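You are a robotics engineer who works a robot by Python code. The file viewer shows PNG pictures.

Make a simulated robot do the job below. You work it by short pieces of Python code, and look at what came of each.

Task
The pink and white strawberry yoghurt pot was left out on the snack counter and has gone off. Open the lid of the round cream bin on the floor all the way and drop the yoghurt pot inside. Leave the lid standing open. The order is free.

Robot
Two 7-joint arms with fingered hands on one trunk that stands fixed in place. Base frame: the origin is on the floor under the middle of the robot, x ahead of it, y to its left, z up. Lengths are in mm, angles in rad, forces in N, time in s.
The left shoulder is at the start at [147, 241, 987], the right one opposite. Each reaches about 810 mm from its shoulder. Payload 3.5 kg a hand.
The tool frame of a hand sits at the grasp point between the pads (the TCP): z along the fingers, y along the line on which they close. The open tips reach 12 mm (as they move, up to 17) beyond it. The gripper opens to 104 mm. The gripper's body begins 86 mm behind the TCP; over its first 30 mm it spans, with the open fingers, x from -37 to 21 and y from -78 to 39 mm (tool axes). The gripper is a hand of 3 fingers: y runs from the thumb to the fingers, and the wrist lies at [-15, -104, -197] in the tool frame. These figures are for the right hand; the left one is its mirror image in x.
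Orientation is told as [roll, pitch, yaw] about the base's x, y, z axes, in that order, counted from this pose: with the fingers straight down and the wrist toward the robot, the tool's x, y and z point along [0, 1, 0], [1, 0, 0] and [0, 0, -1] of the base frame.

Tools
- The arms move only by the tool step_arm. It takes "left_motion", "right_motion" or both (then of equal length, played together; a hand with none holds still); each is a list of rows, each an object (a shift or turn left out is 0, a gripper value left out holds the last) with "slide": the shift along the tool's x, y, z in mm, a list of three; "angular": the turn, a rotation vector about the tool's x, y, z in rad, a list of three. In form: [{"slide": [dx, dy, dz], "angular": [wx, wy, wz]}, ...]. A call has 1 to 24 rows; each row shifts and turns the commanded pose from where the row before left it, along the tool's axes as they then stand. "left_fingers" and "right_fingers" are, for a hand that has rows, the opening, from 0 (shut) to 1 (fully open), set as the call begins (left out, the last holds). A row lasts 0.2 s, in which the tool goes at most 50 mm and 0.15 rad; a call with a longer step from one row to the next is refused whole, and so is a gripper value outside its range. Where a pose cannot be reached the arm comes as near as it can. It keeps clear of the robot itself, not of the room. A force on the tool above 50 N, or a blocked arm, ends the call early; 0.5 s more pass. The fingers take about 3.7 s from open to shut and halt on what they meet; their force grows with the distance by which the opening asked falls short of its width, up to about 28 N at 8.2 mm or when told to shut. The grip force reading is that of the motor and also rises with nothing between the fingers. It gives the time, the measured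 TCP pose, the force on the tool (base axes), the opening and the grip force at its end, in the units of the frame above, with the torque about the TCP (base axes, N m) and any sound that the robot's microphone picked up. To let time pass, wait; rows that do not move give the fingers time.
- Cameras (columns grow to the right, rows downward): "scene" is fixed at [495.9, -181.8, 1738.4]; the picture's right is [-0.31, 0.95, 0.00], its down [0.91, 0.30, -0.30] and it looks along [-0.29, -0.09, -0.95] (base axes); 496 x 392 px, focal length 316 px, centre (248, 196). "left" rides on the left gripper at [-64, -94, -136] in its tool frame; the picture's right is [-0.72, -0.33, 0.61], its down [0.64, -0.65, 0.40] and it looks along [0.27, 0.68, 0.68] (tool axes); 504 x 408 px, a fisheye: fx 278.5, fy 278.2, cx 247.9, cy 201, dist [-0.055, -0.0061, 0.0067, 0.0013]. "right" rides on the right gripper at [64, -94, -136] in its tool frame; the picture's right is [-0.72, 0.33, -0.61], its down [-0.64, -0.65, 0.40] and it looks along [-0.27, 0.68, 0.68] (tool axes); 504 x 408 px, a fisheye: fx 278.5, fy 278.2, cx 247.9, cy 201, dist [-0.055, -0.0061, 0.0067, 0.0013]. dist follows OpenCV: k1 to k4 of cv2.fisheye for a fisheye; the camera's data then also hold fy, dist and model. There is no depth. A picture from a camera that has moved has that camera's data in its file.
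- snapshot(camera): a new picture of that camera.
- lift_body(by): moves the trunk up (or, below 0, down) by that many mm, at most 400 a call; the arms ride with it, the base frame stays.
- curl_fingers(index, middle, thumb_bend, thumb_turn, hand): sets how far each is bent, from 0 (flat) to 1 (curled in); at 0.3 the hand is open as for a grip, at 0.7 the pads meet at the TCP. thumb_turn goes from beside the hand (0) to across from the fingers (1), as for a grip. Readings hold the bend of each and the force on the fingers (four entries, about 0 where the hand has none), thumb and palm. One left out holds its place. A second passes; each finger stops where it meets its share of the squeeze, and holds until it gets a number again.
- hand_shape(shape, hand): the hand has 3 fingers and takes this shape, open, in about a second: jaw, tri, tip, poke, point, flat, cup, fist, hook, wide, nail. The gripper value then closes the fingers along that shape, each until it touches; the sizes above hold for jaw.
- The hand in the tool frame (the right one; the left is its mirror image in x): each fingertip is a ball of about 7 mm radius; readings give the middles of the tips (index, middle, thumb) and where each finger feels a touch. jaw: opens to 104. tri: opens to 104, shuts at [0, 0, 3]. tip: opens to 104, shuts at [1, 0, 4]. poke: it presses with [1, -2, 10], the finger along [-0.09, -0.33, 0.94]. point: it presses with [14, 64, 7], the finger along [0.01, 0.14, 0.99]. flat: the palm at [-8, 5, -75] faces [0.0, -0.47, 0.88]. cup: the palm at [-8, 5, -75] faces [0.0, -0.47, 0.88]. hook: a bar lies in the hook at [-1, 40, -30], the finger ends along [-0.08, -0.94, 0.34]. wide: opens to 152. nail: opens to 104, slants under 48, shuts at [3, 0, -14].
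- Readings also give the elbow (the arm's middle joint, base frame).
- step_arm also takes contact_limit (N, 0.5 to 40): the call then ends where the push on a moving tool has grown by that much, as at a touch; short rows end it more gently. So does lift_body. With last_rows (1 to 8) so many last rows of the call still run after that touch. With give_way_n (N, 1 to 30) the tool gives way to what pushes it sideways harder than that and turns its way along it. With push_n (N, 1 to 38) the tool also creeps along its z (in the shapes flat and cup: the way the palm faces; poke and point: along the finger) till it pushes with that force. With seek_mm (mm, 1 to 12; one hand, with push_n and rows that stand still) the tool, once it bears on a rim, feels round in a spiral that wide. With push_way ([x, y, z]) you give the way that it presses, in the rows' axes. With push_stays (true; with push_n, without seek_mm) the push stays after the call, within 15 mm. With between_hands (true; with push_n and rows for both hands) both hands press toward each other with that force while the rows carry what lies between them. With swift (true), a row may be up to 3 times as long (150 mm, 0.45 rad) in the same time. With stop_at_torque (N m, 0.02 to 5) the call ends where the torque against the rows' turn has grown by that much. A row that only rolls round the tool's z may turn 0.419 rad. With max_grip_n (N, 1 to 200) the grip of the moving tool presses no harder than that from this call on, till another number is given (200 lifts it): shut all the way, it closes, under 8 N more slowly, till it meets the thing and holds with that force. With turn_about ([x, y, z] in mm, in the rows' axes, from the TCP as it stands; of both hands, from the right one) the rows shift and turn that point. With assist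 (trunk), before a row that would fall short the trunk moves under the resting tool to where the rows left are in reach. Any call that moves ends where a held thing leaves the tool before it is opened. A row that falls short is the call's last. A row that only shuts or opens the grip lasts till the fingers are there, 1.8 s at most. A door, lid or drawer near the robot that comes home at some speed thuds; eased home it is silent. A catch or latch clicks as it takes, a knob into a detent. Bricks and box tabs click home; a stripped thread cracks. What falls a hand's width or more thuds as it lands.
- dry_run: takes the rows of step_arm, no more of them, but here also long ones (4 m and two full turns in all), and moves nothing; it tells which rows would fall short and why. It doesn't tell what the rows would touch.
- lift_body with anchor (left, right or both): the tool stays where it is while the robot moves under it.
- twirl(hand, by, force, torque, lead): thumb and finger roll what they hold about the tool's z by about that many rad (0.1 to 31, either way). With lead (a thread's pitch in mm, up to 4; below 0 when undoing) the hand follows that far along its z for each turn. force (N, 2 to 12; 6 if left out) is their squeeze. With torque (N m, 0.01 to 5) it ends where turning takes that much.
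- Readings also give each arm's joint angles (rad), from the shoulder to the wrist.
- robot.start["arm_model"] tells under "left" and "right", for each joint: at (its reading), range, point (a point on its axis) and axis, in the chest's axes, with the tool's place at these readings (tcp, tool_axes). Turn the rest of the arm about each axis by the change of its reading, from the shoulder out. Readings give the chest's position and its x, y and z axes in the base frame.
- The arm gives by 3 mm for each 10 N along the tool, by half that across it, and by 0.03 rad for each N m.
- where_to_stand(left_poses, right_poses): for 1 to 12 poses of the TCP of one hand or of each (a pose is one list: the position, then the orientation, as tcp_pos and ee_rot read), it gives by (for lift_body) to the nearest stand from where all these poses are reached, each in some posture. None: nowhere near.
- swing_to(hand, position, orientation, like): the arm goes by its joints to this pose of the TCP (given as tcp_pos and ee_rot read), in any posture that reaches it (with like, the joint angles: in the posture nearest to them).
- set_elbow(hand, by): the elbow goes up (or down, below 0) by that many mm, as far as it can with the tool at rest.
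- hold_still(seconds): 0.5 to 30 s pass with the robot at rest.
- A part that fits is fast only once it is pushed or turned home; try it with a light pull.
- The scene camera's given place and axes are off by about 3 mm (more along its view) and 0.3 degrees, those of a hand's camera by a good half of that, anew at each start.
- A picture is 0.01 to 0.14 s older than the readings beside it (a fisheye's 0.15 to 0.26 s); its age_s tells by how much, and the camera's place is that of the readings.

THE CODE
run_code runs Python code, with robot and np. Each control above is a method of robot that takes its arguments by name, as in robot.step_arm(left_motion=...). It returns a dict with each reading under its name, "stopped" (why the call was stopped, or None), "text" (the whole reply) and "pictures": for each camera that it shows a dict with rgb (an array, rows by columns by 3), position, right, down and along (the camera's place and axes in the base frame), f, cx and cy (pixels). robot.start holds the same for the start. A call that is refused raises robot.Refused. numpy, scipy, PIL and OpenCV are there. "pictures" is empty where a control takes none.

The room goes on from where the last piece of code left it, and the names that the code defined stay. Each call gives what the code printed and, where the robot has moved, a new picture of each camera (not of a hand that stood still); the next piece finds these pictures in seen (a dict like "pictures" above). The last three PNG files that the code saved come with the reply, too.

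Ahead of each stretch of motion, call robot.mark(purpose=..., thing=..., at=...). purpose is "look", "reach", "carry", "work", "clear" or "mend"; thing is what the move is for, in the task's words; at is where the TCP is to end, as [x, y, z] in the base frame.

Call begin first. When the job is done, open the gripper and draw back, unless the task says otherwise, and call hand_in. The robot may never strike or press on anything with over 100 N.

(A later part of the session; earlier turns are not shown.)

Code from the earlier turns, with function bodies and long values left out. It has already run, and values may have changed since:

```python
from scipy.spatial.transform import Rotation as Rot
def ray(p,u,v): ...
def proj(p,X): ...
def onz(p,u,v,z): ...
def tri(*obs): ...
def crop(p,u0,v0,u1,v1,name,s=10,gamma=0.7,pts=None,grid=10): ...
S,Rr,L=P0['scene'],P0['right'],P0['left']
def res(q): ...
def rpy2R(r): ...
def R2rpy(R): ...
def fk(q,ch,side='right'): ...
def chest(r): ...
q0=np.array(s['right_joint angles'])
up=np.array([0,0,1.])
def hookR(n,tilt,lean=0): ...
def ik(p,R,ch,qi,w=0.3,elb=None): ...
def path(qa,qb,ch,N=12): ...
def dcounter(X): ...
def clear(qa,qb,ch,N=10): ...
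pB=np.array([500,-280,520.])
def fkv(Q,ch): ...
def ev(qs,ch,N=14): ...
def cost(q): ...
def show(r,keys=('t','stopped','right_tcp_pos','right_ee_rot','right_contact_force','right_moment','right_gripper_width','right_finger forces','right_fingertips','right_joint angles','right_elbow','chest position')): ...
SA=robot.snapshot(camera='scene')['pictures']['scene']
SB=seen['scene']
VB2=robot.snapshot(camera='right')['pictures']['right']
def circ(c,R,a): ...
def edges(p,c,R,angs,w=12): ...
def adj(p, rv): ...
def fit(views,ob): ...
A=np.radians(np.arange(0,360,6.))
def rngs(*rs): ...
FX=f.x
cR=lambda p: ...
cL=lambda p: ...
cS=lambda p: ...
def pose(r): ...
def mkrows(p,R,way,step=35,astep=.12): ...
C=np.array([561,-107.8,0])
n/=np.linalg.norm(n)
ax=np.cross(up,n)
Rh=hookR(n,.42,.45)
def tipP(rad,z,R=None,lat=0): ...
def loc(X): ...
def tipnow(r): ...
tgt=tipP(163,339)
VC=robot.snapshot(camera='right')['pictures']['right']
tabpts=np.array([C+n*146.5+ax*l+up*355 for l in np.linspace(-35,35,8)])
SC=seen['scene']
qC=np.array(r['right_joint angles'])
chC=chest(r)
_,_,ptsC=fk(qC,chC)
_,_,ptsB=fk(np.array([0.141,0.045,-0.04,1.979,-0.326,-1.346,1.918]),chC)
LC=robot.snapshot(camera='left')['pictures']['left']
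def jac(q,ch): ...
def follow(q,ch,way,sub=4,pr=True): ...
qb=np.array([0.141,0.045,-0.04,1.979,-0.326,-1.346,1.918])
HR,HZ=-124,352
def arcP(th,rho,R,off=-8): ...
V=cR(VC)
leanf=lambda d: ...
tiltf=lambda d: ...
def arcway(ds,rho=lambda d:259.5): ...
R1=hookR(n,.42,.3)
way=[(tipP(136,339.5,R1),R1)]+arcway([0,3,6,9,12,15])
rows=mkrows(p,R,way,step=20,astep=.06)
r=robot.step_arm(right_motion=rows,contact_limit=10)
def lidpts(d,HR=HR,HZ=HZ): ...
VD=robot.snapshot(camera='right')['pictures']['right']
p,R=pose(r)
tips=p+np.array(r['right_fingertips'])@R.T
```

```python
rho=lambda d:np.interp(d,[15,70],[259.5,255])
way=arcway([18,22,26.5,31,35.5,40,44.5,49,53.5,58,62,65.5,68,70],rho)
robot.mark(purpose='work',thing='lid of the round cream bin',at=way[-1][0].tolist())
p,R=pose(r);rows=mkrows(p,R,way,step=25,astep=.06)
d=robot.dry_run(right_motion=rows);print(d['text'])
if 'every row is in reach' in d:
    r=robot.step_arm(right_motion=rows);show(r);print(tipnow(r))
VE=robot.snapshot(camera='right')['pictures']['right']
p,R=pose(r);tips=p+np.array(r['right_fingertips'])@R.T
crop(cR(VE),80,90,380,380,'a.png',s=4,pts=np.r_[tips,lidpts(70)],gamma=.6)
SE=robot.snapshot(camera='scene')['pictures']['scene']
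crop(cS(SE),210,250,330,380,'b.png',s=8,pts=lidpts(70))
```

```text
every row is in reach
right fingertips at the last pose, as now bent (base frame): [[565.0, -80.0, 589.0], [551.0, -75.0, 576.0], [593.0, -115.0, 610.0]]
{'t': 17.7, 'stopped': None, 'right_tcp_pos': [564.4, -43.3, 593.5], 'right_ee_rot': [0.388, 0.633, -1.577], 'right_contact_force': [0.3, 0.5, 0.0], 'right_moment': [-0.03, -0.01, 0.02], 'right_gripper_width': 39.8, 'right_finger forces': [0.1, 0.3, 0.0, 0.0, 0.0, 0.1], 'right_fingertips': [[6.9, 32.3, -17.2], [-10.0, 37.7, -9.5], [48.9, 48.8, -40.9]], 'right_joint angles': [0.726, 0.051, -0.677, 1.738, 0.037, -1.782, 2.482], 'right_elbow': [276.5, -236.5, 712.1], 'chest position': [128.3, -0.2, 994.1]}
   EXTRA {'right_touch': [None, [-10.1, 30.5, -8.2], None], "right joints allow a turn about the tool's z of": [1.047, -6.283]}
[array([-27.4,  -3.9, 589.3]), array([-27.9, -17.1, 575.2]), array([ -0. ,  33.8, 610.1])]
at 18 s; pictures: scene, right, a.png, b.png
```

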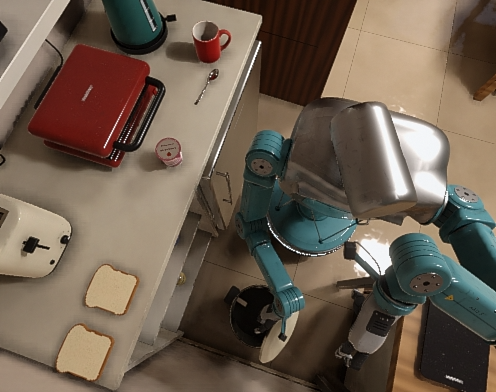

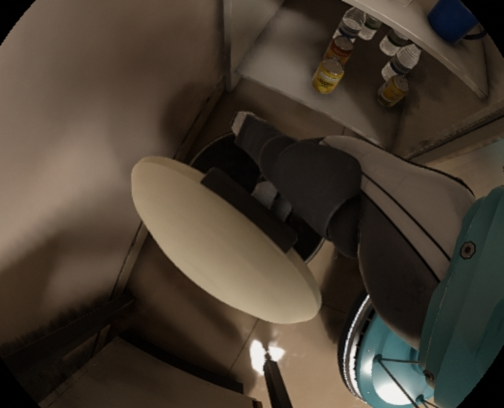

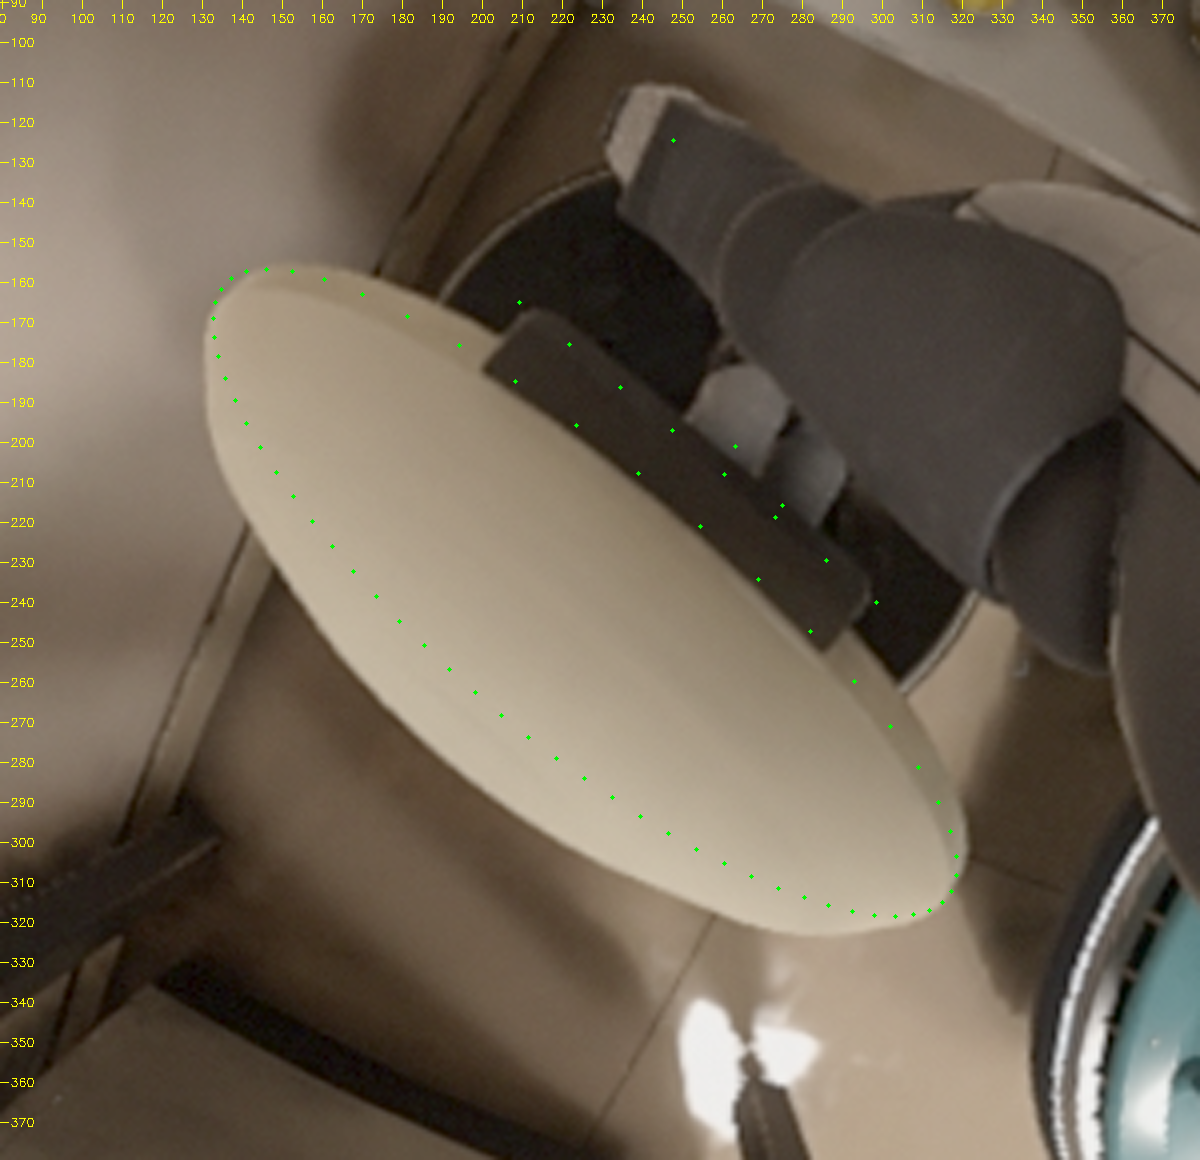

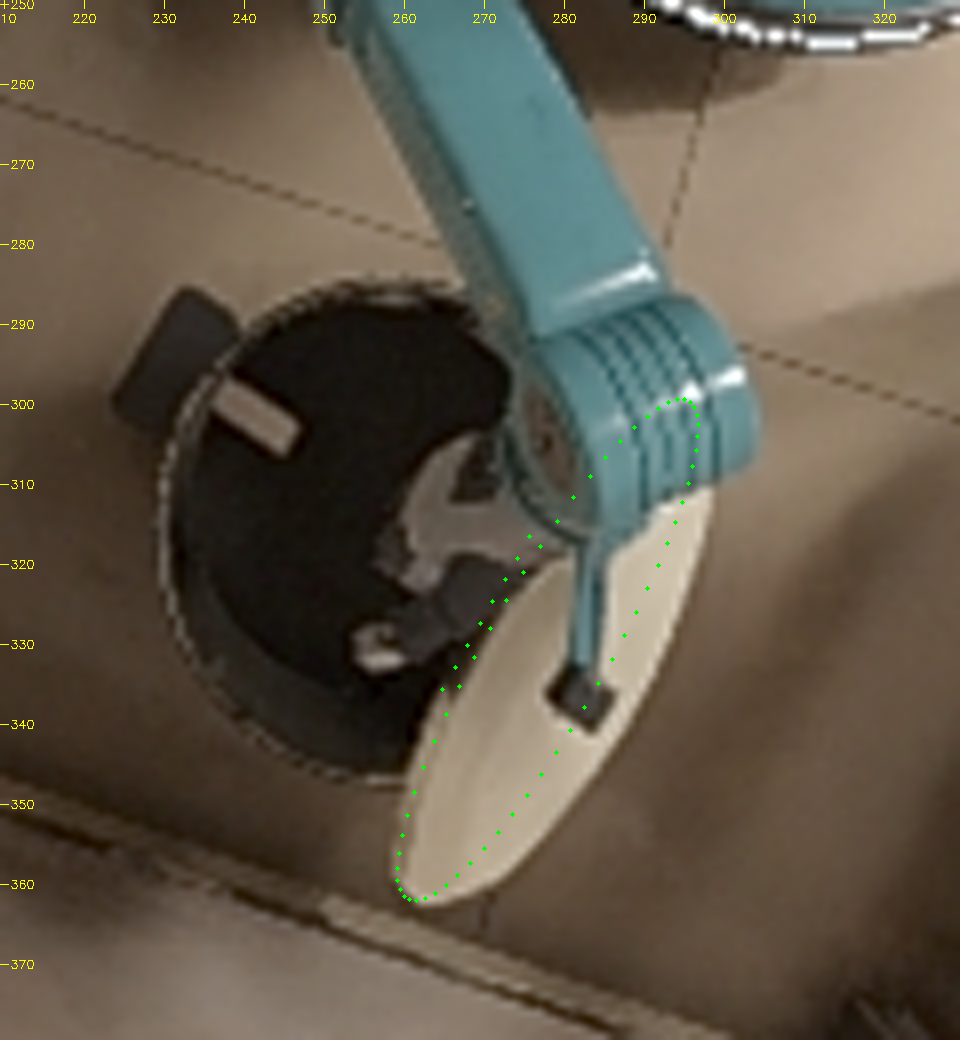

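```python
way=arcway([73,76,79,82,85,88,91,94],rho)
robot.mark(purpose='work',thing='lid of the round cream bin',at=way[-1][0].tolist())
p,R=pose(r);rows=mkrows(p,R,way,step=25,astep=.06)
d=robot.dry_run(right_motion=rows);print(d['text'])
if 'every row is in reach' in d:
    r=robot.step_arm(right_motion=rows,contact_limit=2);show(r);print(tipnow(r))
t=tipnow(r)[1];ang=np.degrees(np.arctan2(t[2]-HZ,t[0]-HR))+1.8;print(ang)
VF=robot.snapshot(camera='right')['pictures']['right']
p,R=pose(r);tips=p+np.array(r['right_fingertips'])@R.T
crop(cR(VF),80,90,380,380,'a.png',s=4,pts=np.r_[tips,lidpts(ang)],gamma=.6)
SF=robot.snapshot(camera='scene')['pictures']['scene']
crop(cS(SF),210,250,340,380,'b.png',s=8,pts=lidpts(ang))
```

```text
every row is in reach
right fingertips at the last pose, as now bent (base frame): [[593.0, 22.0, 608.0], [579.0, 28.0, 594.0], [622.0, -14.0, 627.0]]
{'t': 22.7, 'stopped': "stopped in row 8 (right hand): the force on the tool changed by as much as was asked; the commanded pose now lies on the row's line, as far along as the tool got", 'right_tcp_pos': [590.9, 54.4, 615.5], 'right_ee_rot': [0.438, 0.719, -1.527], 'right_contact_force': [-0.8, -0.2, -0.4], 'right_moment': [-0.06, 0.0, 0.03], 'right_gripper_width': 39.8, 'right_finger forces': [0.0, 1.1, 0.0, 0.0, 0.0, 0.0], 'right_fingertips': [[6.9, 32.3, -17.2], [-11.1, 37.2, -10.3], [48.9, 48.8, -40.9]], 'right_joint angles': [1.004, -0.023, -0.953, 1.492, 0.251, -1.651, 2.773], 'right_elbow': [339.9, -212.5, 755.0], 'chest position': [128.1, -0.3, 994.4]}
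   EXTRA {'right_touch': [None, [-14.8, 32.9, -2.9], None], "right joints allow a turn about the tool's z of": [1.047, -4.538], 'stopped in row 8 (right hand)': "the force on the tool changed by as much as was asked; the commanded pose now lies on the row's line, as far along as the tool got"}
[array([-129.3,   -1.7,  608.1]), array([-130.7,  -16. ,  594.5]), array([-100.8,   36.2,  626.8])]
93.38261479672283
at 23 s; pictures: scene, right, a.png, b.png
```

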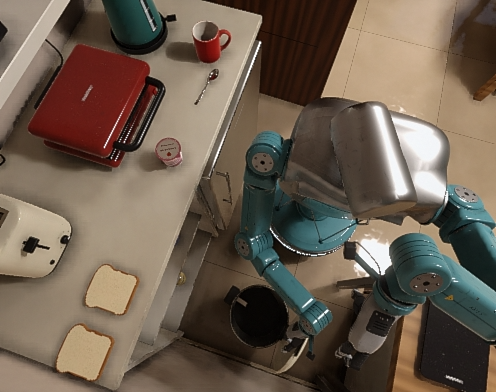

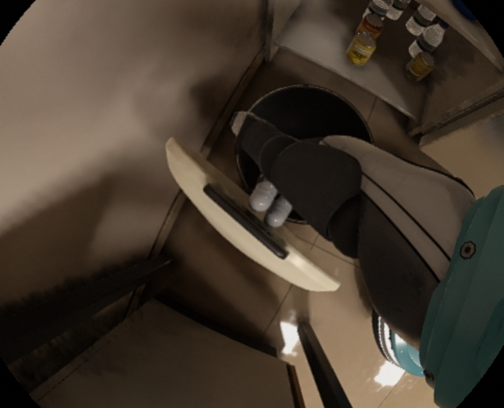

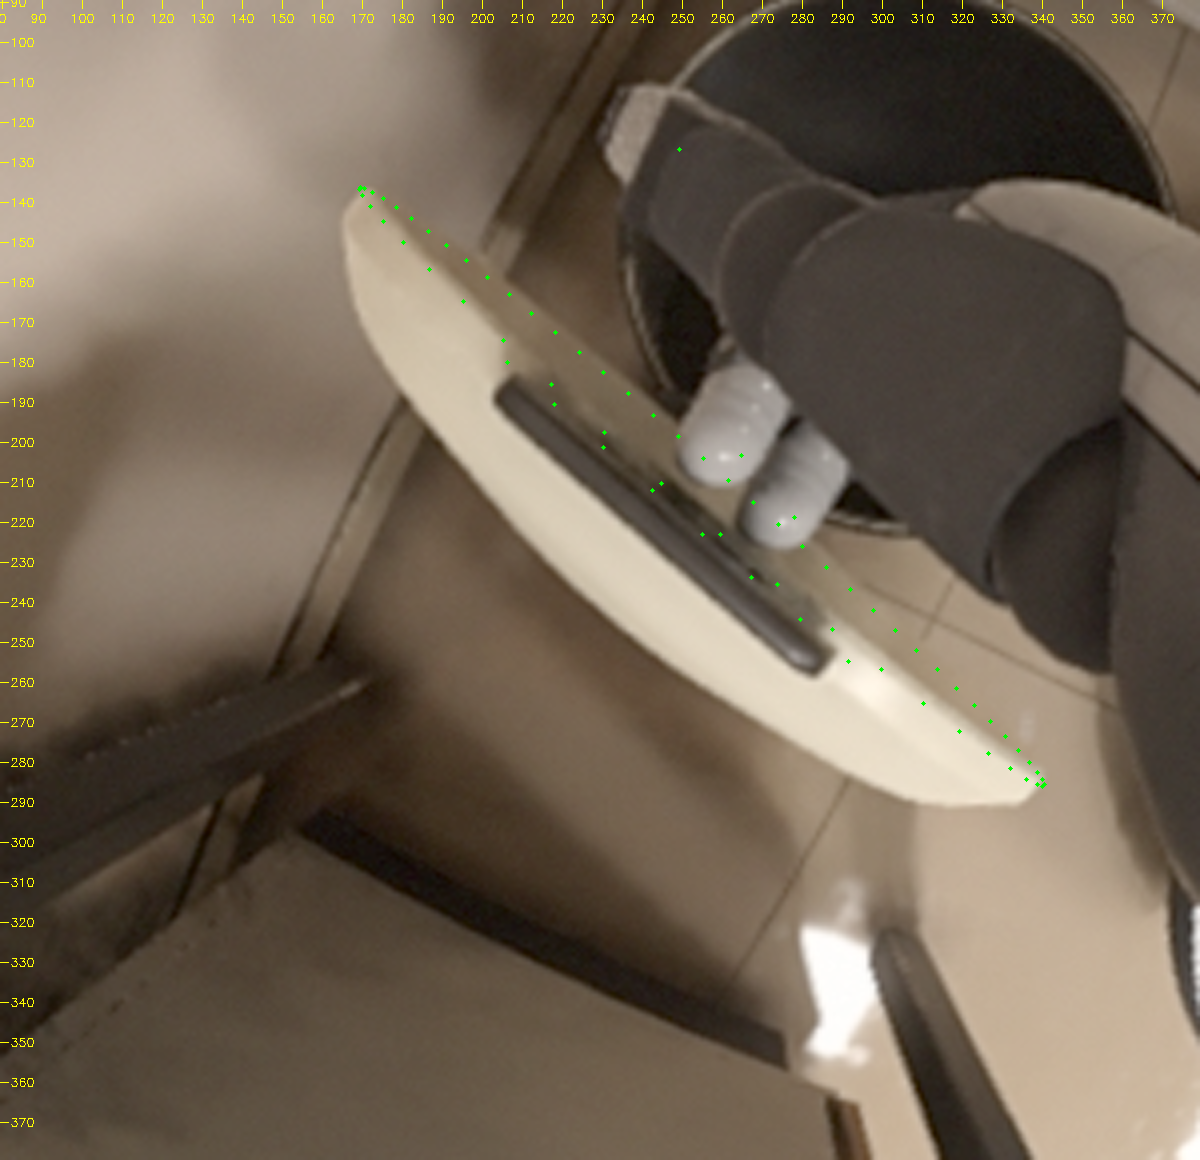

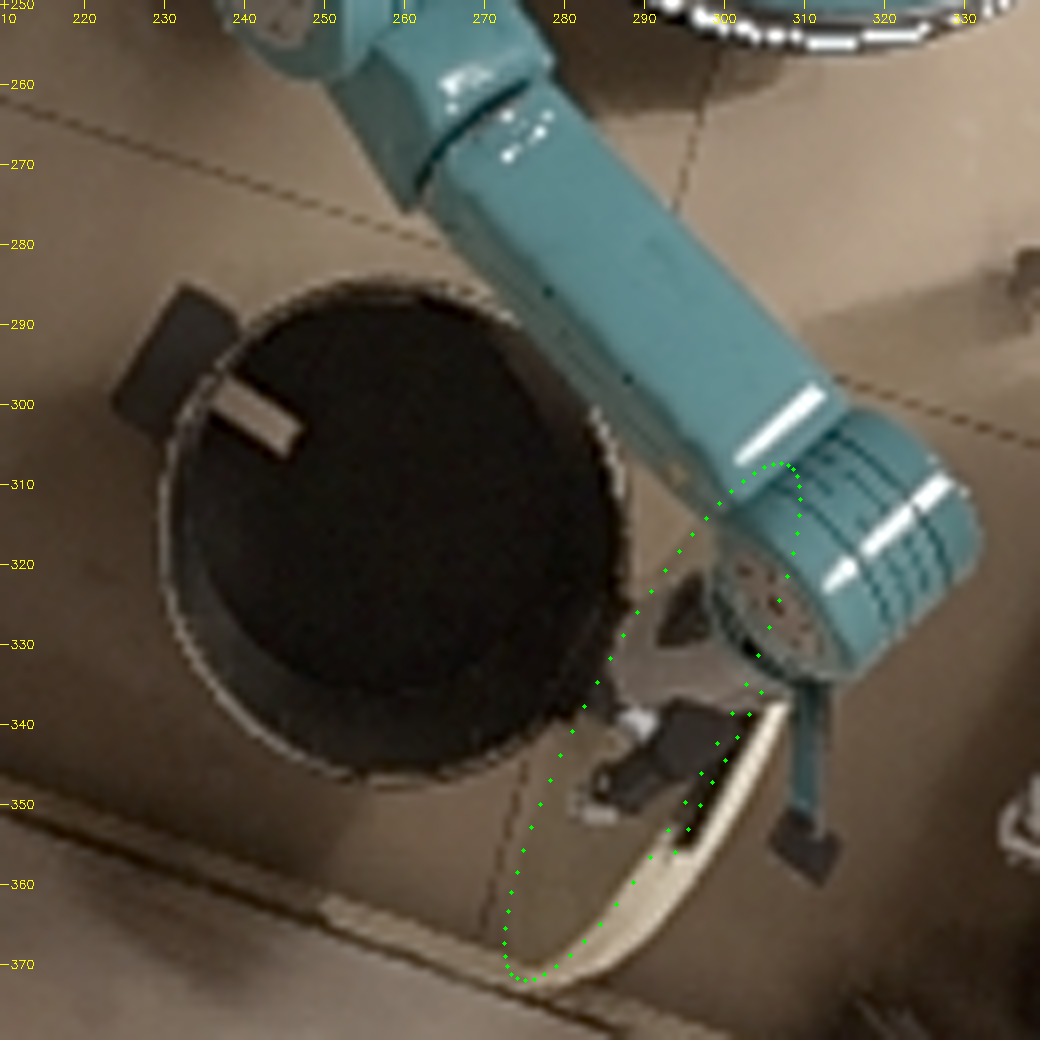

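```python
p,R=pose(r);tg=p-n*5
robot.mark(purpose='work',thing='lid of the round cream bin',at=tg.tolist())
rows=mkrows(p,R,[(tg,R)],step=1.7)+[{'slide':[0,0,0]}]*2
r=robot.step_arm(right_motion=rows,contact_limit=4);show(r);print(tipnow(r))
VG=robot.snapshot(camera='right')['pictures']['right']
p,R=pose(r);tips=p+np.array(r['right_fingertips'])@R.T
rim=circ([561,-107.8,350],122,A)
crop(cR(VF),140,60,400,320,'c.png',s=4,pts=np.r_[lidpts(93.4),rim],gamma=.6)
crop(cR(VG),140,60,400,320,'a.png',s=4,pts=np.r_[tips,lidpts(93.4),rim],gamma=.6)
SG=robot.snapshot(camera='scene')['pictures']['scene']
crop(cS(SG),210,250,340,380,'b.png',s=8,pts=lidpts(93.4))
```

```text
{'t': 23.9, 'stopped': "stopped in row 3 (right hand): the force on the tool changed by as much as was asked; the commanded pose now lies on the row's line, as far along as the tool got", 'right_tcp_pos': [589.8, 54.6, 614.2], 'right_ee_rot': [0.439, 0.719, -1.522], 'right_contact_force': [-0.7, -0.8, 0.4], 'right_moment': [-0.06, 0.01, 0.06], 'right_gripper_width': 39.8, 'right_finger forces': [0.0, 1.4, 0.0, 0.0, 0.0, 0.0], 'right_fingertips': [[6.9, 32.3, -17.2], [-10.1, 36.5, -9.4], [48.9, 48.8, -40.9]], 'right_joint angles': [1.002, -0.024, -0.951, 1.489, 0.248, -1.648, 2.772], 'right_elbow': [339.9, -210.7, 755.9], 'chest position': [128.2, -0.3, 994.4]}
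   EXTRA {'right_touch': [None, [-14.1, 32.9, -3.7], None], "right joints allow a turn about the tool's z of": [1.047, -4.538], 'stopped in row 3 (right hand)': "the force on the tool changed by as much as was asked; the commanded pose now lies on the row's line, as far along as the tool got"}
[array([-129.3,   -2.6,  606.8]), array([-131.7,  -16. ,  593.3]), array([-100.9,   35.4,  625.6])]
at 24 s; pictures: scene, c.png, a.png, b.png
```

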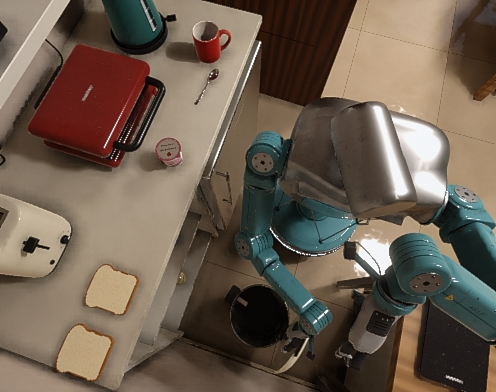

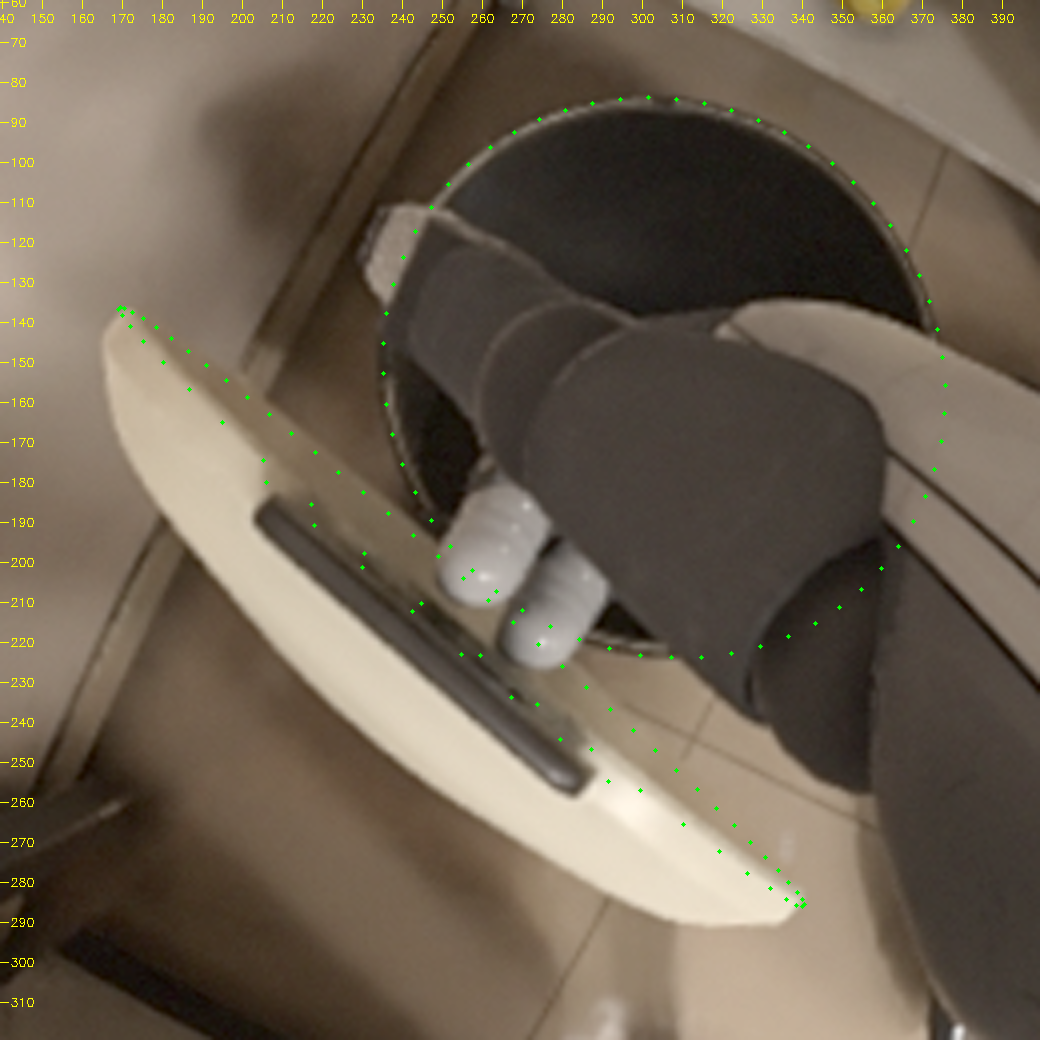

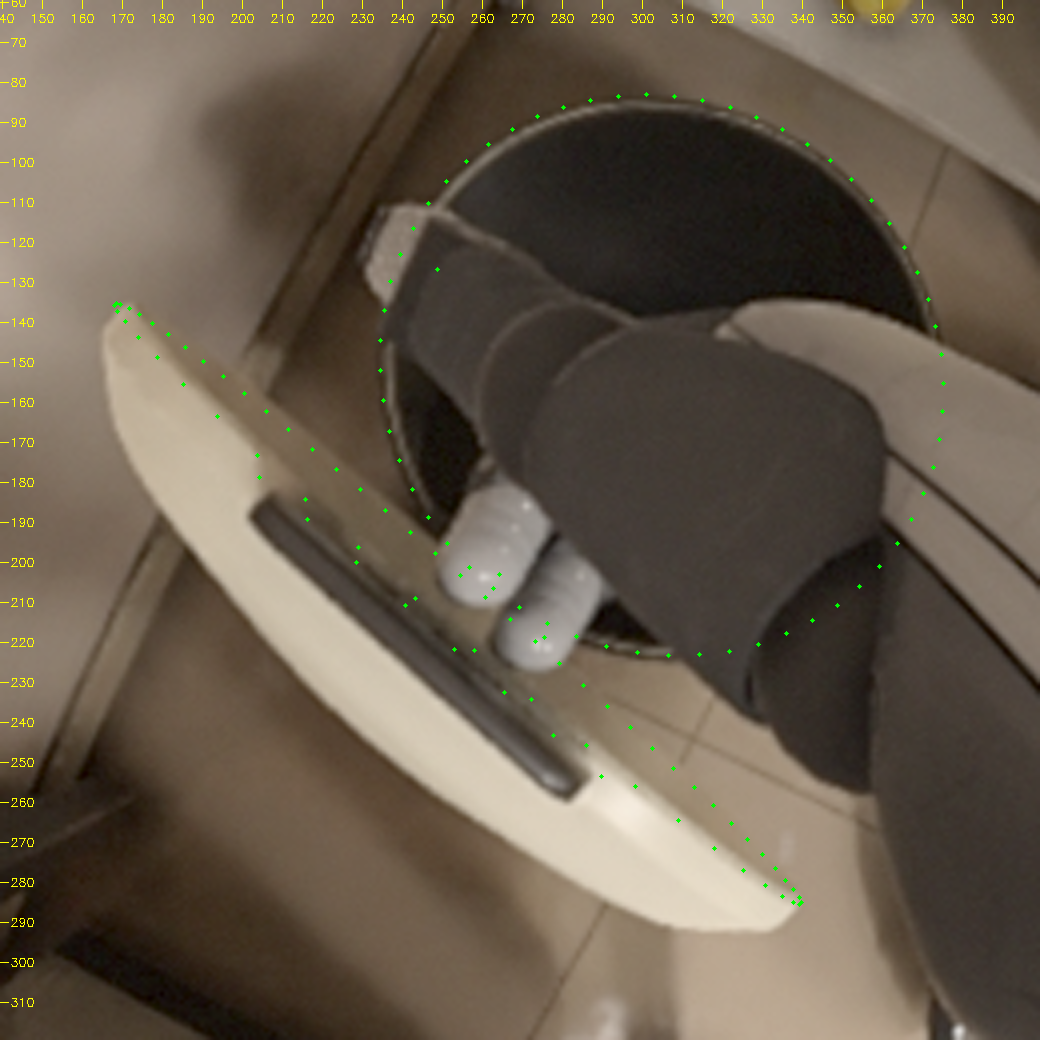

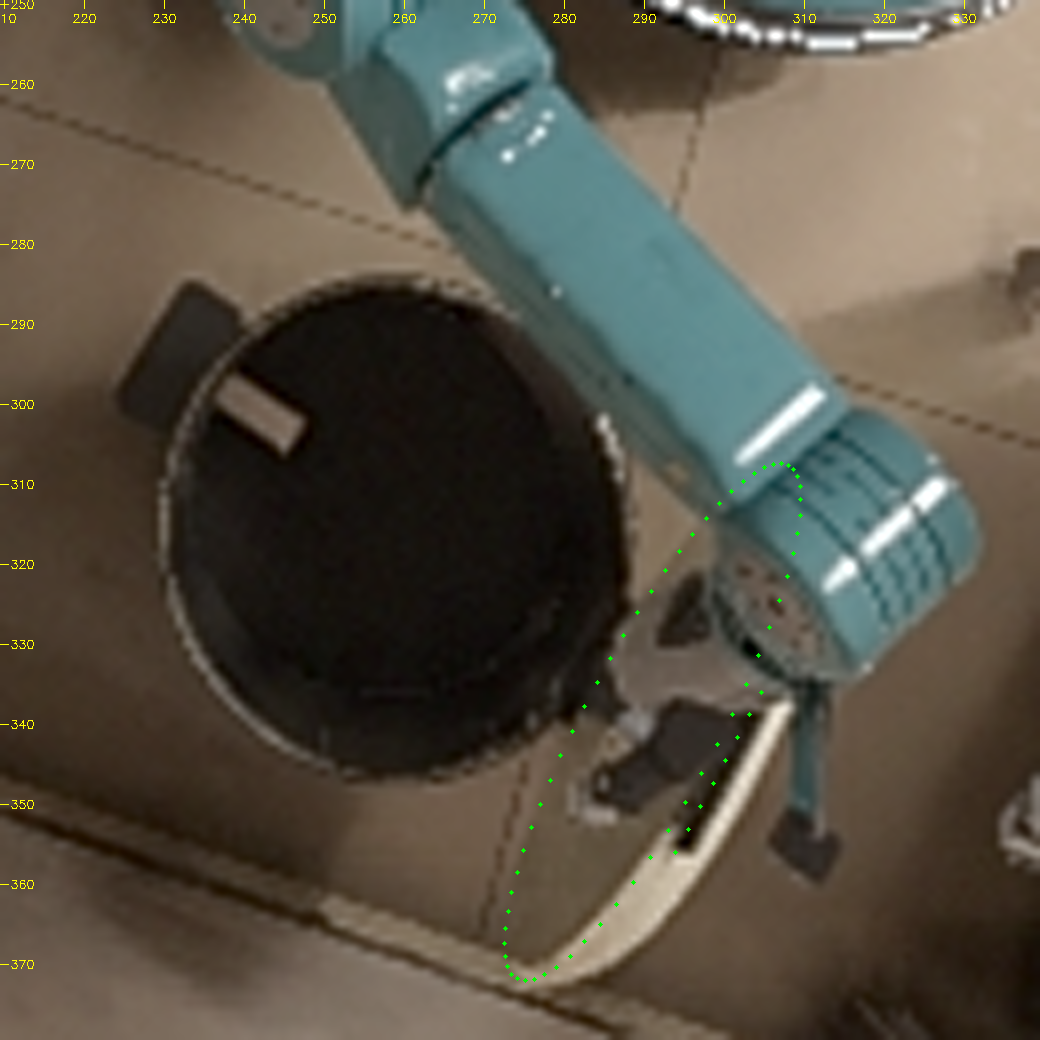

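```python
print('corner',tri((cS(S),351/3-.33,1170/3-.33),(cR(Rr),699/3-.33,476/3-.33),(cL(L),1226/3-.33,57/3-.33)))
print('toaster knob',tri((cS(S),195/3-.33,719/3-.33),(cR(Rr),885/3-.33,1003/3-.33)))
print('bread',tri((cS(S),416/3-.33,835/3-.33),(cR(Rr),602/3-.33,778/3-.33)),tri((cS(S),373/3-.33,943/3-.33),(cR(Rr),668/3-.33,661/3-.33)))
Sx=cS(SA)
for z in(950,965,980):
    T=np.array([onz(Sx,*uv,z) for uv in[(154.7,149),(180.5,148),(168.5,137),(166.5,160.2)]]);print(z,T.mean(0),np.linalg.norm(T[0]-T[1]),np.linalg.norm(T[2]-T[3]))
for z in(890,900):print([onz(Sx,*uv,z).round() for uv in[(171.5,166.7),(182.2,158),(164.5,164),(179,163.5)]])
print('handle',onz(Sx,139,146,950),onz(Sx,165,90,950),'maker',onz(Sx,107,164,980),'toaster',onz(Sx,72,230,910),'mug',onz(Sx,207,31,990))
qG=np.array(r['right_joint angles']);chG=chest(r)
pot=np.array([208,-499,945.])
def graspR(yaw,pitch=0,roll=0): return rpy2R([roll,pitch,yaw])
for yaw in np.arange(-2.4,1.7,.4):
  for pitch in(0,):
    R=graspR(yaw,pitch)
    w=robot.where_to_stand(right_poses=[[*pot,*R2rpy(R)],[*(pot+[0,0,70]),*R2rpy(R)]])['text']
    q,e,pts=ik(pot,R,chG,q0-[.5,0,0,0,0,-.3,0]);q2,e2,_=ik(pot+[0,0,70],R,chG,q)
    print(round(yaw,1),pitch,w,q,round(e,1),round(e2,1),pts[3].round(),pts[5].round())
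```

```text
corner (array([ 789.9, -407.6,  903. ]), [5.7, 3.2, 3.4])
toaster knob (array([ 513.4, -663.2,  938.9]), [1.5, 1.5])
bread (array([ 545.3, -454.7,  909.1]), [0.6, 0.6]) (array([ 635.1, -454.1,  909.9]), [0.5, 0.5])
950 [ 202.12 -506.1   950.  ] 70.46340351511522 69.79507838697963
965 [ 207.71 -499.93  965.  ] 69.12277559435574 68.46716593669461
980 [ 213.3  -493.76  980.  ] 67.7821476735963 67.13925348640961
[array([ 230., -498.,  890.]), array([ 195., -479.,  890.]), array([ 228., -520.,  890.]), array([ 214., -481.,  890.])]
[array([ 233., -494.,  900.]), array([ 198., -475.,  900.]), array([ 232., -516.,  900.]), array([ 217., -477.,  900.])]
handle [ 219.66 -583.38  950.  ] [  30.91 -584.68  950.  ] maker [ 303.24 -625.86  980.  ] toaster [ 486.51 -672.45  910.  ] mug [-173.4  -524.69  990.  ]
-2.4 0 by: 0.0 [ 1.21  2.45 -0.58  2.39  1.9  -2.01  2.52] 0.0 16.7 [  -3. -445. 1153.] [ 275. -417. 1142.]
-2.0 0 by: 0.0 [ 1.45  2.43 -0.61  2.5   1.75 -2.01  2.13] 0.0 0.0 [ -35. -449. 1110.] [ 238. -398. 1142.]
-1.6 0 by: 400.0 [ 1.75  2.4  -0.67  2.51  1.64 -2.01  1.64] 9.3 0.0 [ -56. -457. 1048.] [ 199. -403. 1149.]
-1.2 0 by: 400.0 [ 2.09  2.38 -0.76  2.51  1.62 -2.01  1.16] 6.0 0.0 [ -59. -463.  975.] [ 157. -413. 1147.]
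-0.8 0 by: 0.0 [ 2.36  2.37 -0.85  2.46  1.68 -2.01  0.71] 0.0 0.0 [ -44. -467.  921.] [ 124. -435. 1142.]
-0.4 0 by: 0.0 [ 2.51  2.35 -0.91  2.33  1.8  -2.01  0.32] 0.0 0.0 [ -26. -472.  896.] [ 106. -472. 1142.]
-0.0 0 by: 0.0 [ 2.54  2.32 -0.98  2.19  1.95 -2.01 -0.04] 0.0 0.0 [ -17. -477.  892.] [ 104. -514. 1142.]
0.4 0 by: 0.0 [ 2.48  2.29 -1.03  2.05  2.11 -2.01 -0.39] 0.0 0.0 [ -16. -483.  906.] [ 118. -554. 1142.]
0.8 0 by: 0.0 [ 2.3   2.26 -1.06  1.93  2.28 -2.01 -0.77] 0.0 0.0 [ -20. -489.  938.] [ 146. -585. 1142.]
1.2 0 by: 0.0 [ 2.    2.25 -1.05  1.85  2.43 -2.01 -1.21] 0.0 0.0 [ -24. -491.  991.] [ 184. -602. 1142.]
1.6 0 by: 0.0 [ 1.59  2.28 -0.97  1.82  2.54 -2.01 -1.71] 0.0 0.0 [ -15. -486. 1062.] [ 226. -603. 1142.]
at 24 s; pictures: scene
```

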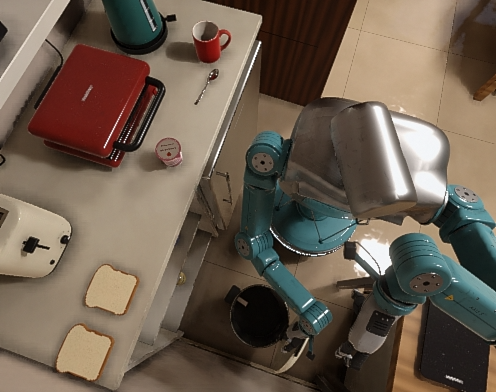

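```python
p,R=pose(r)
pH=np.array([535,-90,650.]);RH=rpy2R([.3,.1,-1.0])
way=[(p+n*12,R),(p+n*40+up*8,R),(pH,RH)]
follow(qG,chG,way)
rows=mkrows(p,R,way,step=30,astep=.14)
d=robot.dry_run(right_motion=rows);print(d['text'])
if 'every row is in reach' in d:
    robot.mark(purpose='clear',thing='lid of the round cream bin',at=pH.tolist())
    r=robot.step_arm(right_motion=rows);show(r)
SH=robot.snapshot(camera='scene')['pictures']['scene']
crop(cS(SH),210,250,340,380,'b.png',s=8,pts=lidpts(93.4))
```

```text
[587.  43. 614.] [ 0.98  0.01 -0.95  1.54  0.25 -1.66  2.77] elb [ 336. -221.  751.] wr [491.   3. 813.]
[580.  16. 622.] [ 0.96  0.09 -0.92  1.66  0.28 -1.7   2.76] elb [ 330. -245.  746.] wr [484. -24. 821.]
[535. -90. 650.] [ 1.14  0.36 -1.23  1.99  0.26 -2.02  2.28] elb [ 359. -322.  786.] wr [428. -57. 844.]
every row is in reach
right fingertips at the last pose, as now bent (base frame): [[556.0, -117.0, 666.0], [545.0, -127.0, 653.0], [593.0, -116.0, 699.0]]
{'t': 26.1, 'stopped': None, 'right_tcp_pos': [535.2, -89.3, 651.1], 'right_ee_rot': [0.303, 0.105, -0.999], 'right_contact_force': [0.0, 0.3, -0.3], 'right_moment': [0.03, 0.03, 0.05], 'right_gripper_width': 39.8, 'right_finger forces': [0.1, 0.0, 0.1, 0.0, 0.1, 0.1], 'right_fingertips': [[6.9, 32.3, -17.2], [-10.2, 37.1, -9.9], [48.9, 48.8, -40.9]], 'right_joint angles': [1.19, 0.377, -1.272, 1.99, 0.316, -2.009, 2.332], 'right_elbow': [364.8, -321.8, 794.8], 'chest position': [128.3, -0.1, 994.3]}
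   EXTRA {"right joints allow a turn about the tool's z of": [0.524, -6.283]}
at 26 s; pictures: scene, right, b.png
```

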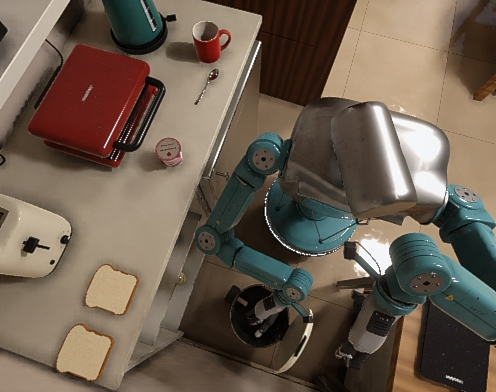

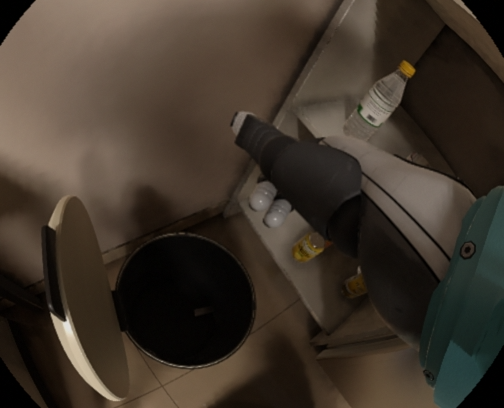

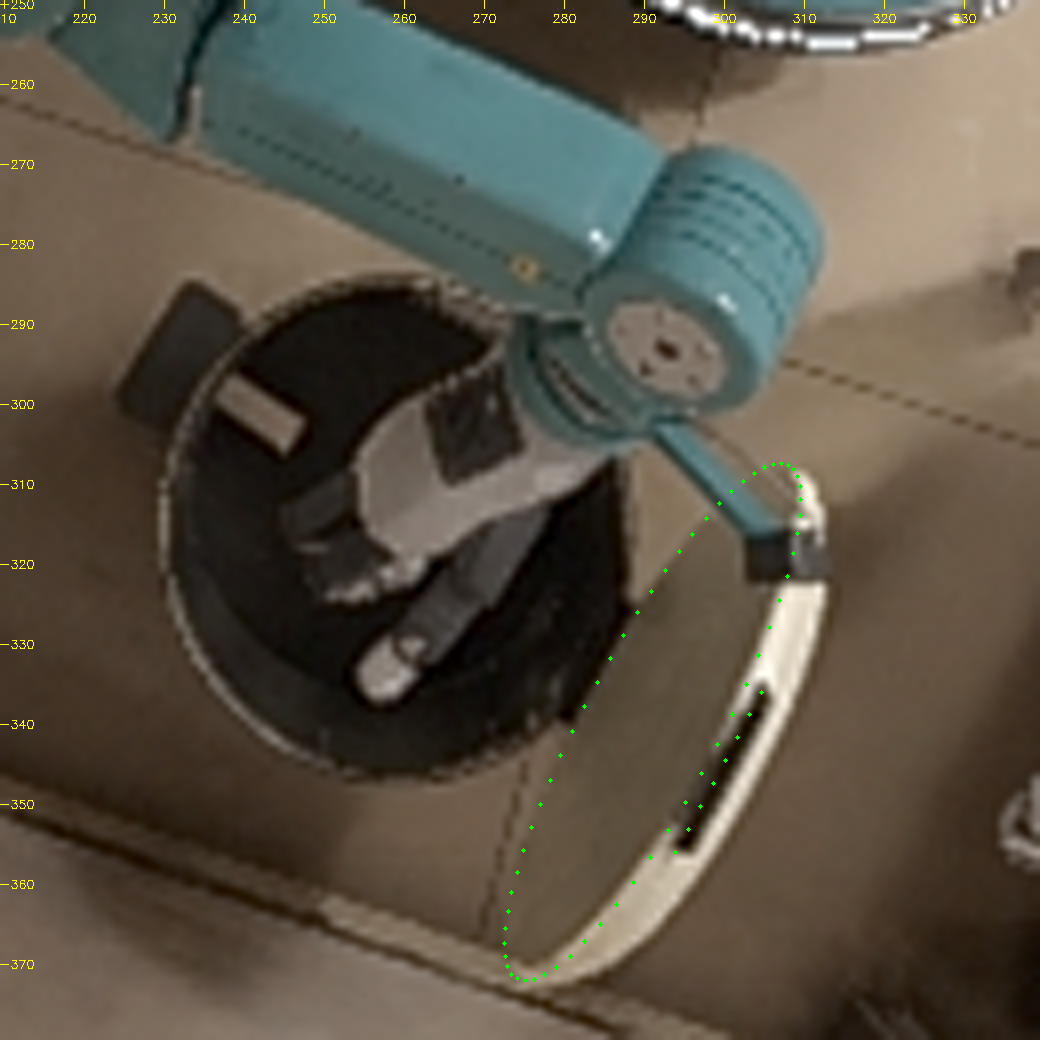

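```python
VH=seen['right']
print('elbow edge',onz(cS(SH),195.5,240,820),'counter edge',onz(cS(SH),175,240,890))
robot.mark(purpose='reach',thing='strawberry yoghurt pot',at=[535,-90,1051])
r=robot.lift_body(by=400);show(r);print(r['chest axes'],r['left_tcp_pos'],r['left_elbow'],r['trunk travel left (down, up)'])
```

```text
elbow edge [ 400.15 -370.18  820.  ] counter edge [ 424.63 -408.3   890.  ]
{'t': 31.5, 'stopped': None, 'right_tcp_pos': [534.6, -89.6, 1049.6], 'right_ee_rot': [0.303, 0.105, -0.999], 'right_contact_force': [-0.2, -0.3, -0.5], 'right_moment': [0.03, 0.01, 0.01], 'right_gripper_width': 39.8, 'right_finger forces': [0.1, 0.0, 0.0, 0.0, 0.1, 0.1], 'right_fingertips': [[6.9, 32.3, -17.2], [-10.2, 37.1, -9.9], [48.9, 48.8, -40.9]], 'right_joint angles': [0.661, 0.04, -0.703, 1.503, -0.145, -1.758, 1.705], 'right_elbow': [225.7, -234.5, 1164.6], 'chest position': [9.1, 0.7, 1393.3]}
[[0.9997, 0.0, -0.0262], [0.0, 1.0, 0.0], [0.0262, 0.0, 0.9997]] [486.4, 23.1, 1480.5] [313.9, 242.4, 1500.9] [-488.0, 266.0]
at 32 s; pictures: scene, right, left
```

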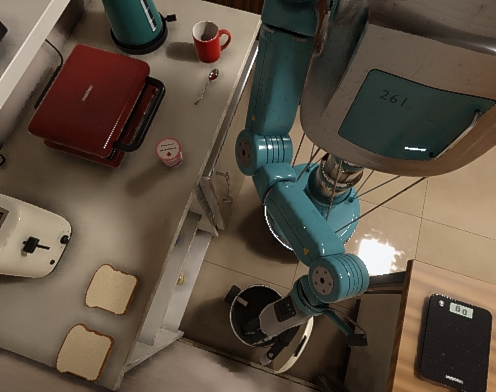

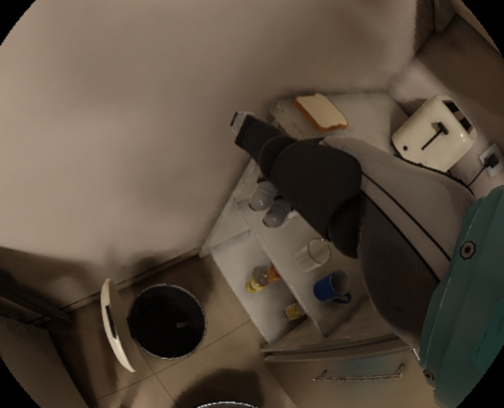

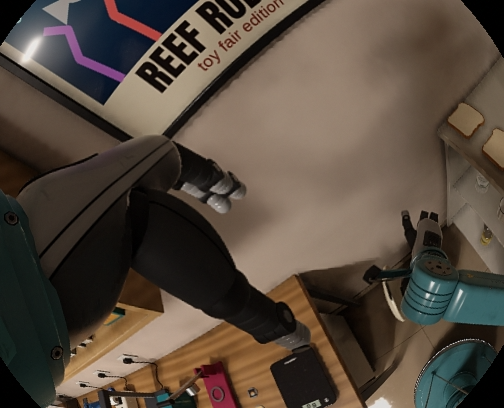

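```python
o,d=ray(cR(Rr),1413/3,313/3);X=o+d*(790-o[0])/d[0];print('shelf corner',X)
print([onz(cS(S),*uv,X[2]).round() for uv in[(0,80),(65,0)]])
qI=np.array(r['right_joint angles']);chI=chest(r);p,R=pose(r)
for yaw in(-.2,-.5):
    Rg=graspR(yaw);pre=np.array([208,-499,1020.])
    rv=Rot.from_matrix(R.T@Rg).as_rotvec()
    way=[(p+(pre-p)*t,R@Rot.from_rotvec(rv*t).as_matrix()) for t in np.linspace(.2,1,5)]+[(pot,Rg)]
    follow(qI,chI,way)
    print(robot.dry_run(right_motion=mkrows(p,R,way,step=45))['text'])
```

```text
shelf corner [ 790.   -587.24 1369.97]
[array([ 335., -591., 1370.]), array([ 179., -574., 1370.])]
[ 469. -171. 1044.] [ 0.45  0.34 -0.66  1.93 -0.03 -1.79  1.54] elb [ 170. -325. 1138.] wr [ 361. -145. 1237.]
[ 404. -253. 1038.] [ 0.21  0.68 -0.53  2.22  0.12 -1.67  1.44] elb [  98. -417. 1157.] wr [ 295. -232. 1232.]
[ 339. -335. 1032.] [-0.22  1.1  -0.27  2.37  0.28 -1.32  1.45] elb [  21. -505. 1246.] wr [ 230. -320. 1227.]
[ 273. -417. 1026.] [-1.24  1.18  0.59  2.36  0.31 -0.85  1.32] elb [ -58. -525. 1340.] wr [ 166. -406. 1222.]
[ 208. -499. 1020.] [-1.66  1.    0.91  2.19  0.52 -0.4   0.88] elb [-116. -506. 1391.] wr [ 103. -493. 1217.]
[ 208. -499.  945.] [-1.28  1.03  0.48  1.99  0.29 -0.35  0.96] elb [-104. -505. 1330.] wr [ 103. -493. 1142.]
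every row is in reach
right fingertips at the last pose, as now bent (base frame): [[242.0, -497.0, 964.0], [242.0, -516.0, 957.0], [265.0, -460.0, 988.0]]
[ 469. -171. 1044.] [ 0.46  0.32 -0.65  1.91 -0.06 -1.83  1.58] elb [ 173. -317. 1137.] wr [ 364. -139. 1238.]
[ 404. -253. 1038.] [ 0.23  0.61 -0.53  2.2   0.07 -1.77  1.5 ] elb [ 105. -402. 1148.] wr [ 300. -220. 1233.]
[ 339. -335. 1032.] [-0.15  0.97 -0.29  2.37  0.21 -1.52  1.51] elb [  25. -484. 1214.] wr [ 237. -301. 1228.]
[ 273. -417. 1026.] [-1.05  1.2   0.41  2.4   0.24 -1.1   1.55] elb [ -46. -525. 1322.] wr [ 173. -382. 1223.]
[ 208. -499. 1020.] [-1.45  0.93  0.79  2.28  0.35 -0.71  1.16] elb [-132. -494. 1356.] wr [ 109. -462. 1217.]
[ 208. -499.  945.] [-1.16  0.95  0.41  2.08  0.13 -0.63  1.26] elb [-115. -492. 1307.] wr [ 109. -462. 1142.]
every row is in reach
right fingertips at the last pose, as now bent (base frame): [[241.0, -507.0, 964.0], [235.0, -525.0, 957.0], [274.0, -479.0, 988.0]]
at 32 s; pictures: scene
```

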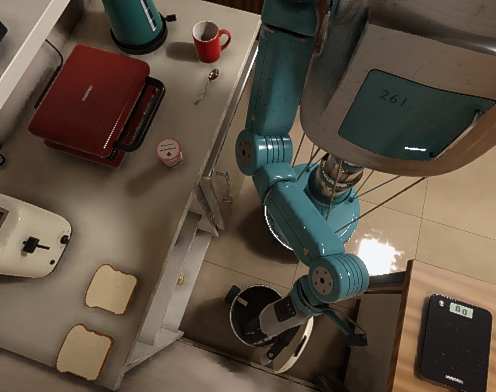

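```python
for yaw in(0,-.3,-.6):
  for ez in(1150,1190):
    Rg=graspR(yaw)
    qP,e,pts=ik(pre,Rg,chI,np.array([-.5,.7,.4,2.1,0,-1,1]),elb=(2,ez));print(yaw,qP,round(e,2),pts[3].round())
    follow(qP,chI,[(pot,Rg)])
Rg=graspR(-.3);qP,e,pts=ik(pre,Rg,chI,np.array([-.5,.7,.4,2.1,0,-1,1]),elb=(2,1160));path(qI,qP,chI,8)
```

```text
0 [-0.56  0.3   0.97  2.12  1.03 -1.34 -0.56] 0.0 [-114. -351. 1150.]
[ 208. -499.  945.] [-0.53  0.23  0.86  1.93  0.97 -1.18 -0.73] elb [-107. -329. 1137.] wr [ 104. -514. 1142.]
0 [-0.75  0.43  0.9   2.12  1.1  -1.15 -0.44] 0.0 [-143. -385. 1190.]
[ 208. -499.  945.] [-0.68  0.37  0.75  1.93  1.05 -0.99 -0.6 ] elb [-133. -367. 1170.] wr [ 104. -514. 1142.]
-0.3 [-0.6   0.25  0.91  2.23  0.8  -1.26 -0.2 ] 0.0 [-125. -336. 1150.]
[ 208. -499.  945.] [-0.57  0.18  0.81  2.02  0.74 -1.06 -0.34] elb [-119. -313. 1138.] wr [ 104. -483. 1142.]
-0.3 [-0.77  0.39  0.84  2.23  0.82 -1.09 -0.03] 0.0 [-152. -373. 1190.]
[ 208. -499.  945.] [-0.71  0.33  0.7   2.02  0.75 -0.91 -0.15] elb [-143. -354. 1171.] wr [ 104. -483. 1142.]
-0.6 [-0.62  0.23  0.82  2.31  0.52 -1.26  0.19] 0.0 [-129. -329. 1150.]
[ 208. -499.  945.] [-0.59  0.15  0.72  2.1   0.43 -1.03  0.11] elb [-124. -305. 1140.] wr [ 113. -453. 1142.]
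-0.6 [-0.78  0.39  0.76  2.31  0.52 -1.14  0.41] 0.0 [-153. -372. 1190.]
[ 208. -499.  945.] [-0.72  0.32  0.61  2.1   0.41 -0.94  0.35] elb [-145. -350. 1171.] wr [ 113. -453. 1142.]
0.0 tcp [ 535.  -89. 1050.] elb [ 226. -233. 1162.] wr [ 428.  -57. 1243.] knuck [ 571. -156. 1061.] cam [ 510.  -12. 1207.]
0.12 tcp [ 501. -108. 1009.] elb [ 189. -247. 1135.] wr [ 421. -114. 1218.] knuck [ 545. -170. 1006.] cam [ 491.  -55. 1178.]
0.25 tcp [ 467. -139.  979.] elb [ 146. -262. 1114.] wr [ 403. -178. 1190.] knuck [ 517. -196.  966.] cam [ 464. -107. 1153.]
0.38 tcp [ 432. -184.  957.] elb [ 100. -276. 1100.] wr [ 371. -244. 1164.] knuck [ 486. -236.  940.] cam [ 427. -166. 1133.]
0.5 tcp [ 393. -241.  943.] elb [  52. -291. 1095.] wr [ 327. -308. 1146.] knuck [ 451. -288.  928.] cam [ 379. -226. 1120.]
0.62 tcp [ 349. -305.  940.] elb [   3. -306. 1098.] wr [ 272. -367. 1141.] knuck [ 410. -350.  931.] cam [ 322. -284. 1114.]
0.75 tcp [ 301. -374.  950.] elb [ -46. -320. 1110.] wr [ 213. -418. 1151.] knuck [ 366. -415.  951.] cam [ 259. -335. 1118.]
0.88 tcp [ 252. -440.  977.] elb [ -92. -333. 1131.] wr [ 155. -457. 1177.] knuck [ 320. -474.  988.] cam [ 196. -377. 1132.]
1.0 tcp [ 208. -499. 1020.] elb [-134. -346. 1160.] wr [ 104. -483. 1217.] knuck [ 279. -521. 1040.] cam [ 137. -410. 1156.]
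at 32 s; pictures: none, as the robot has not moved
```

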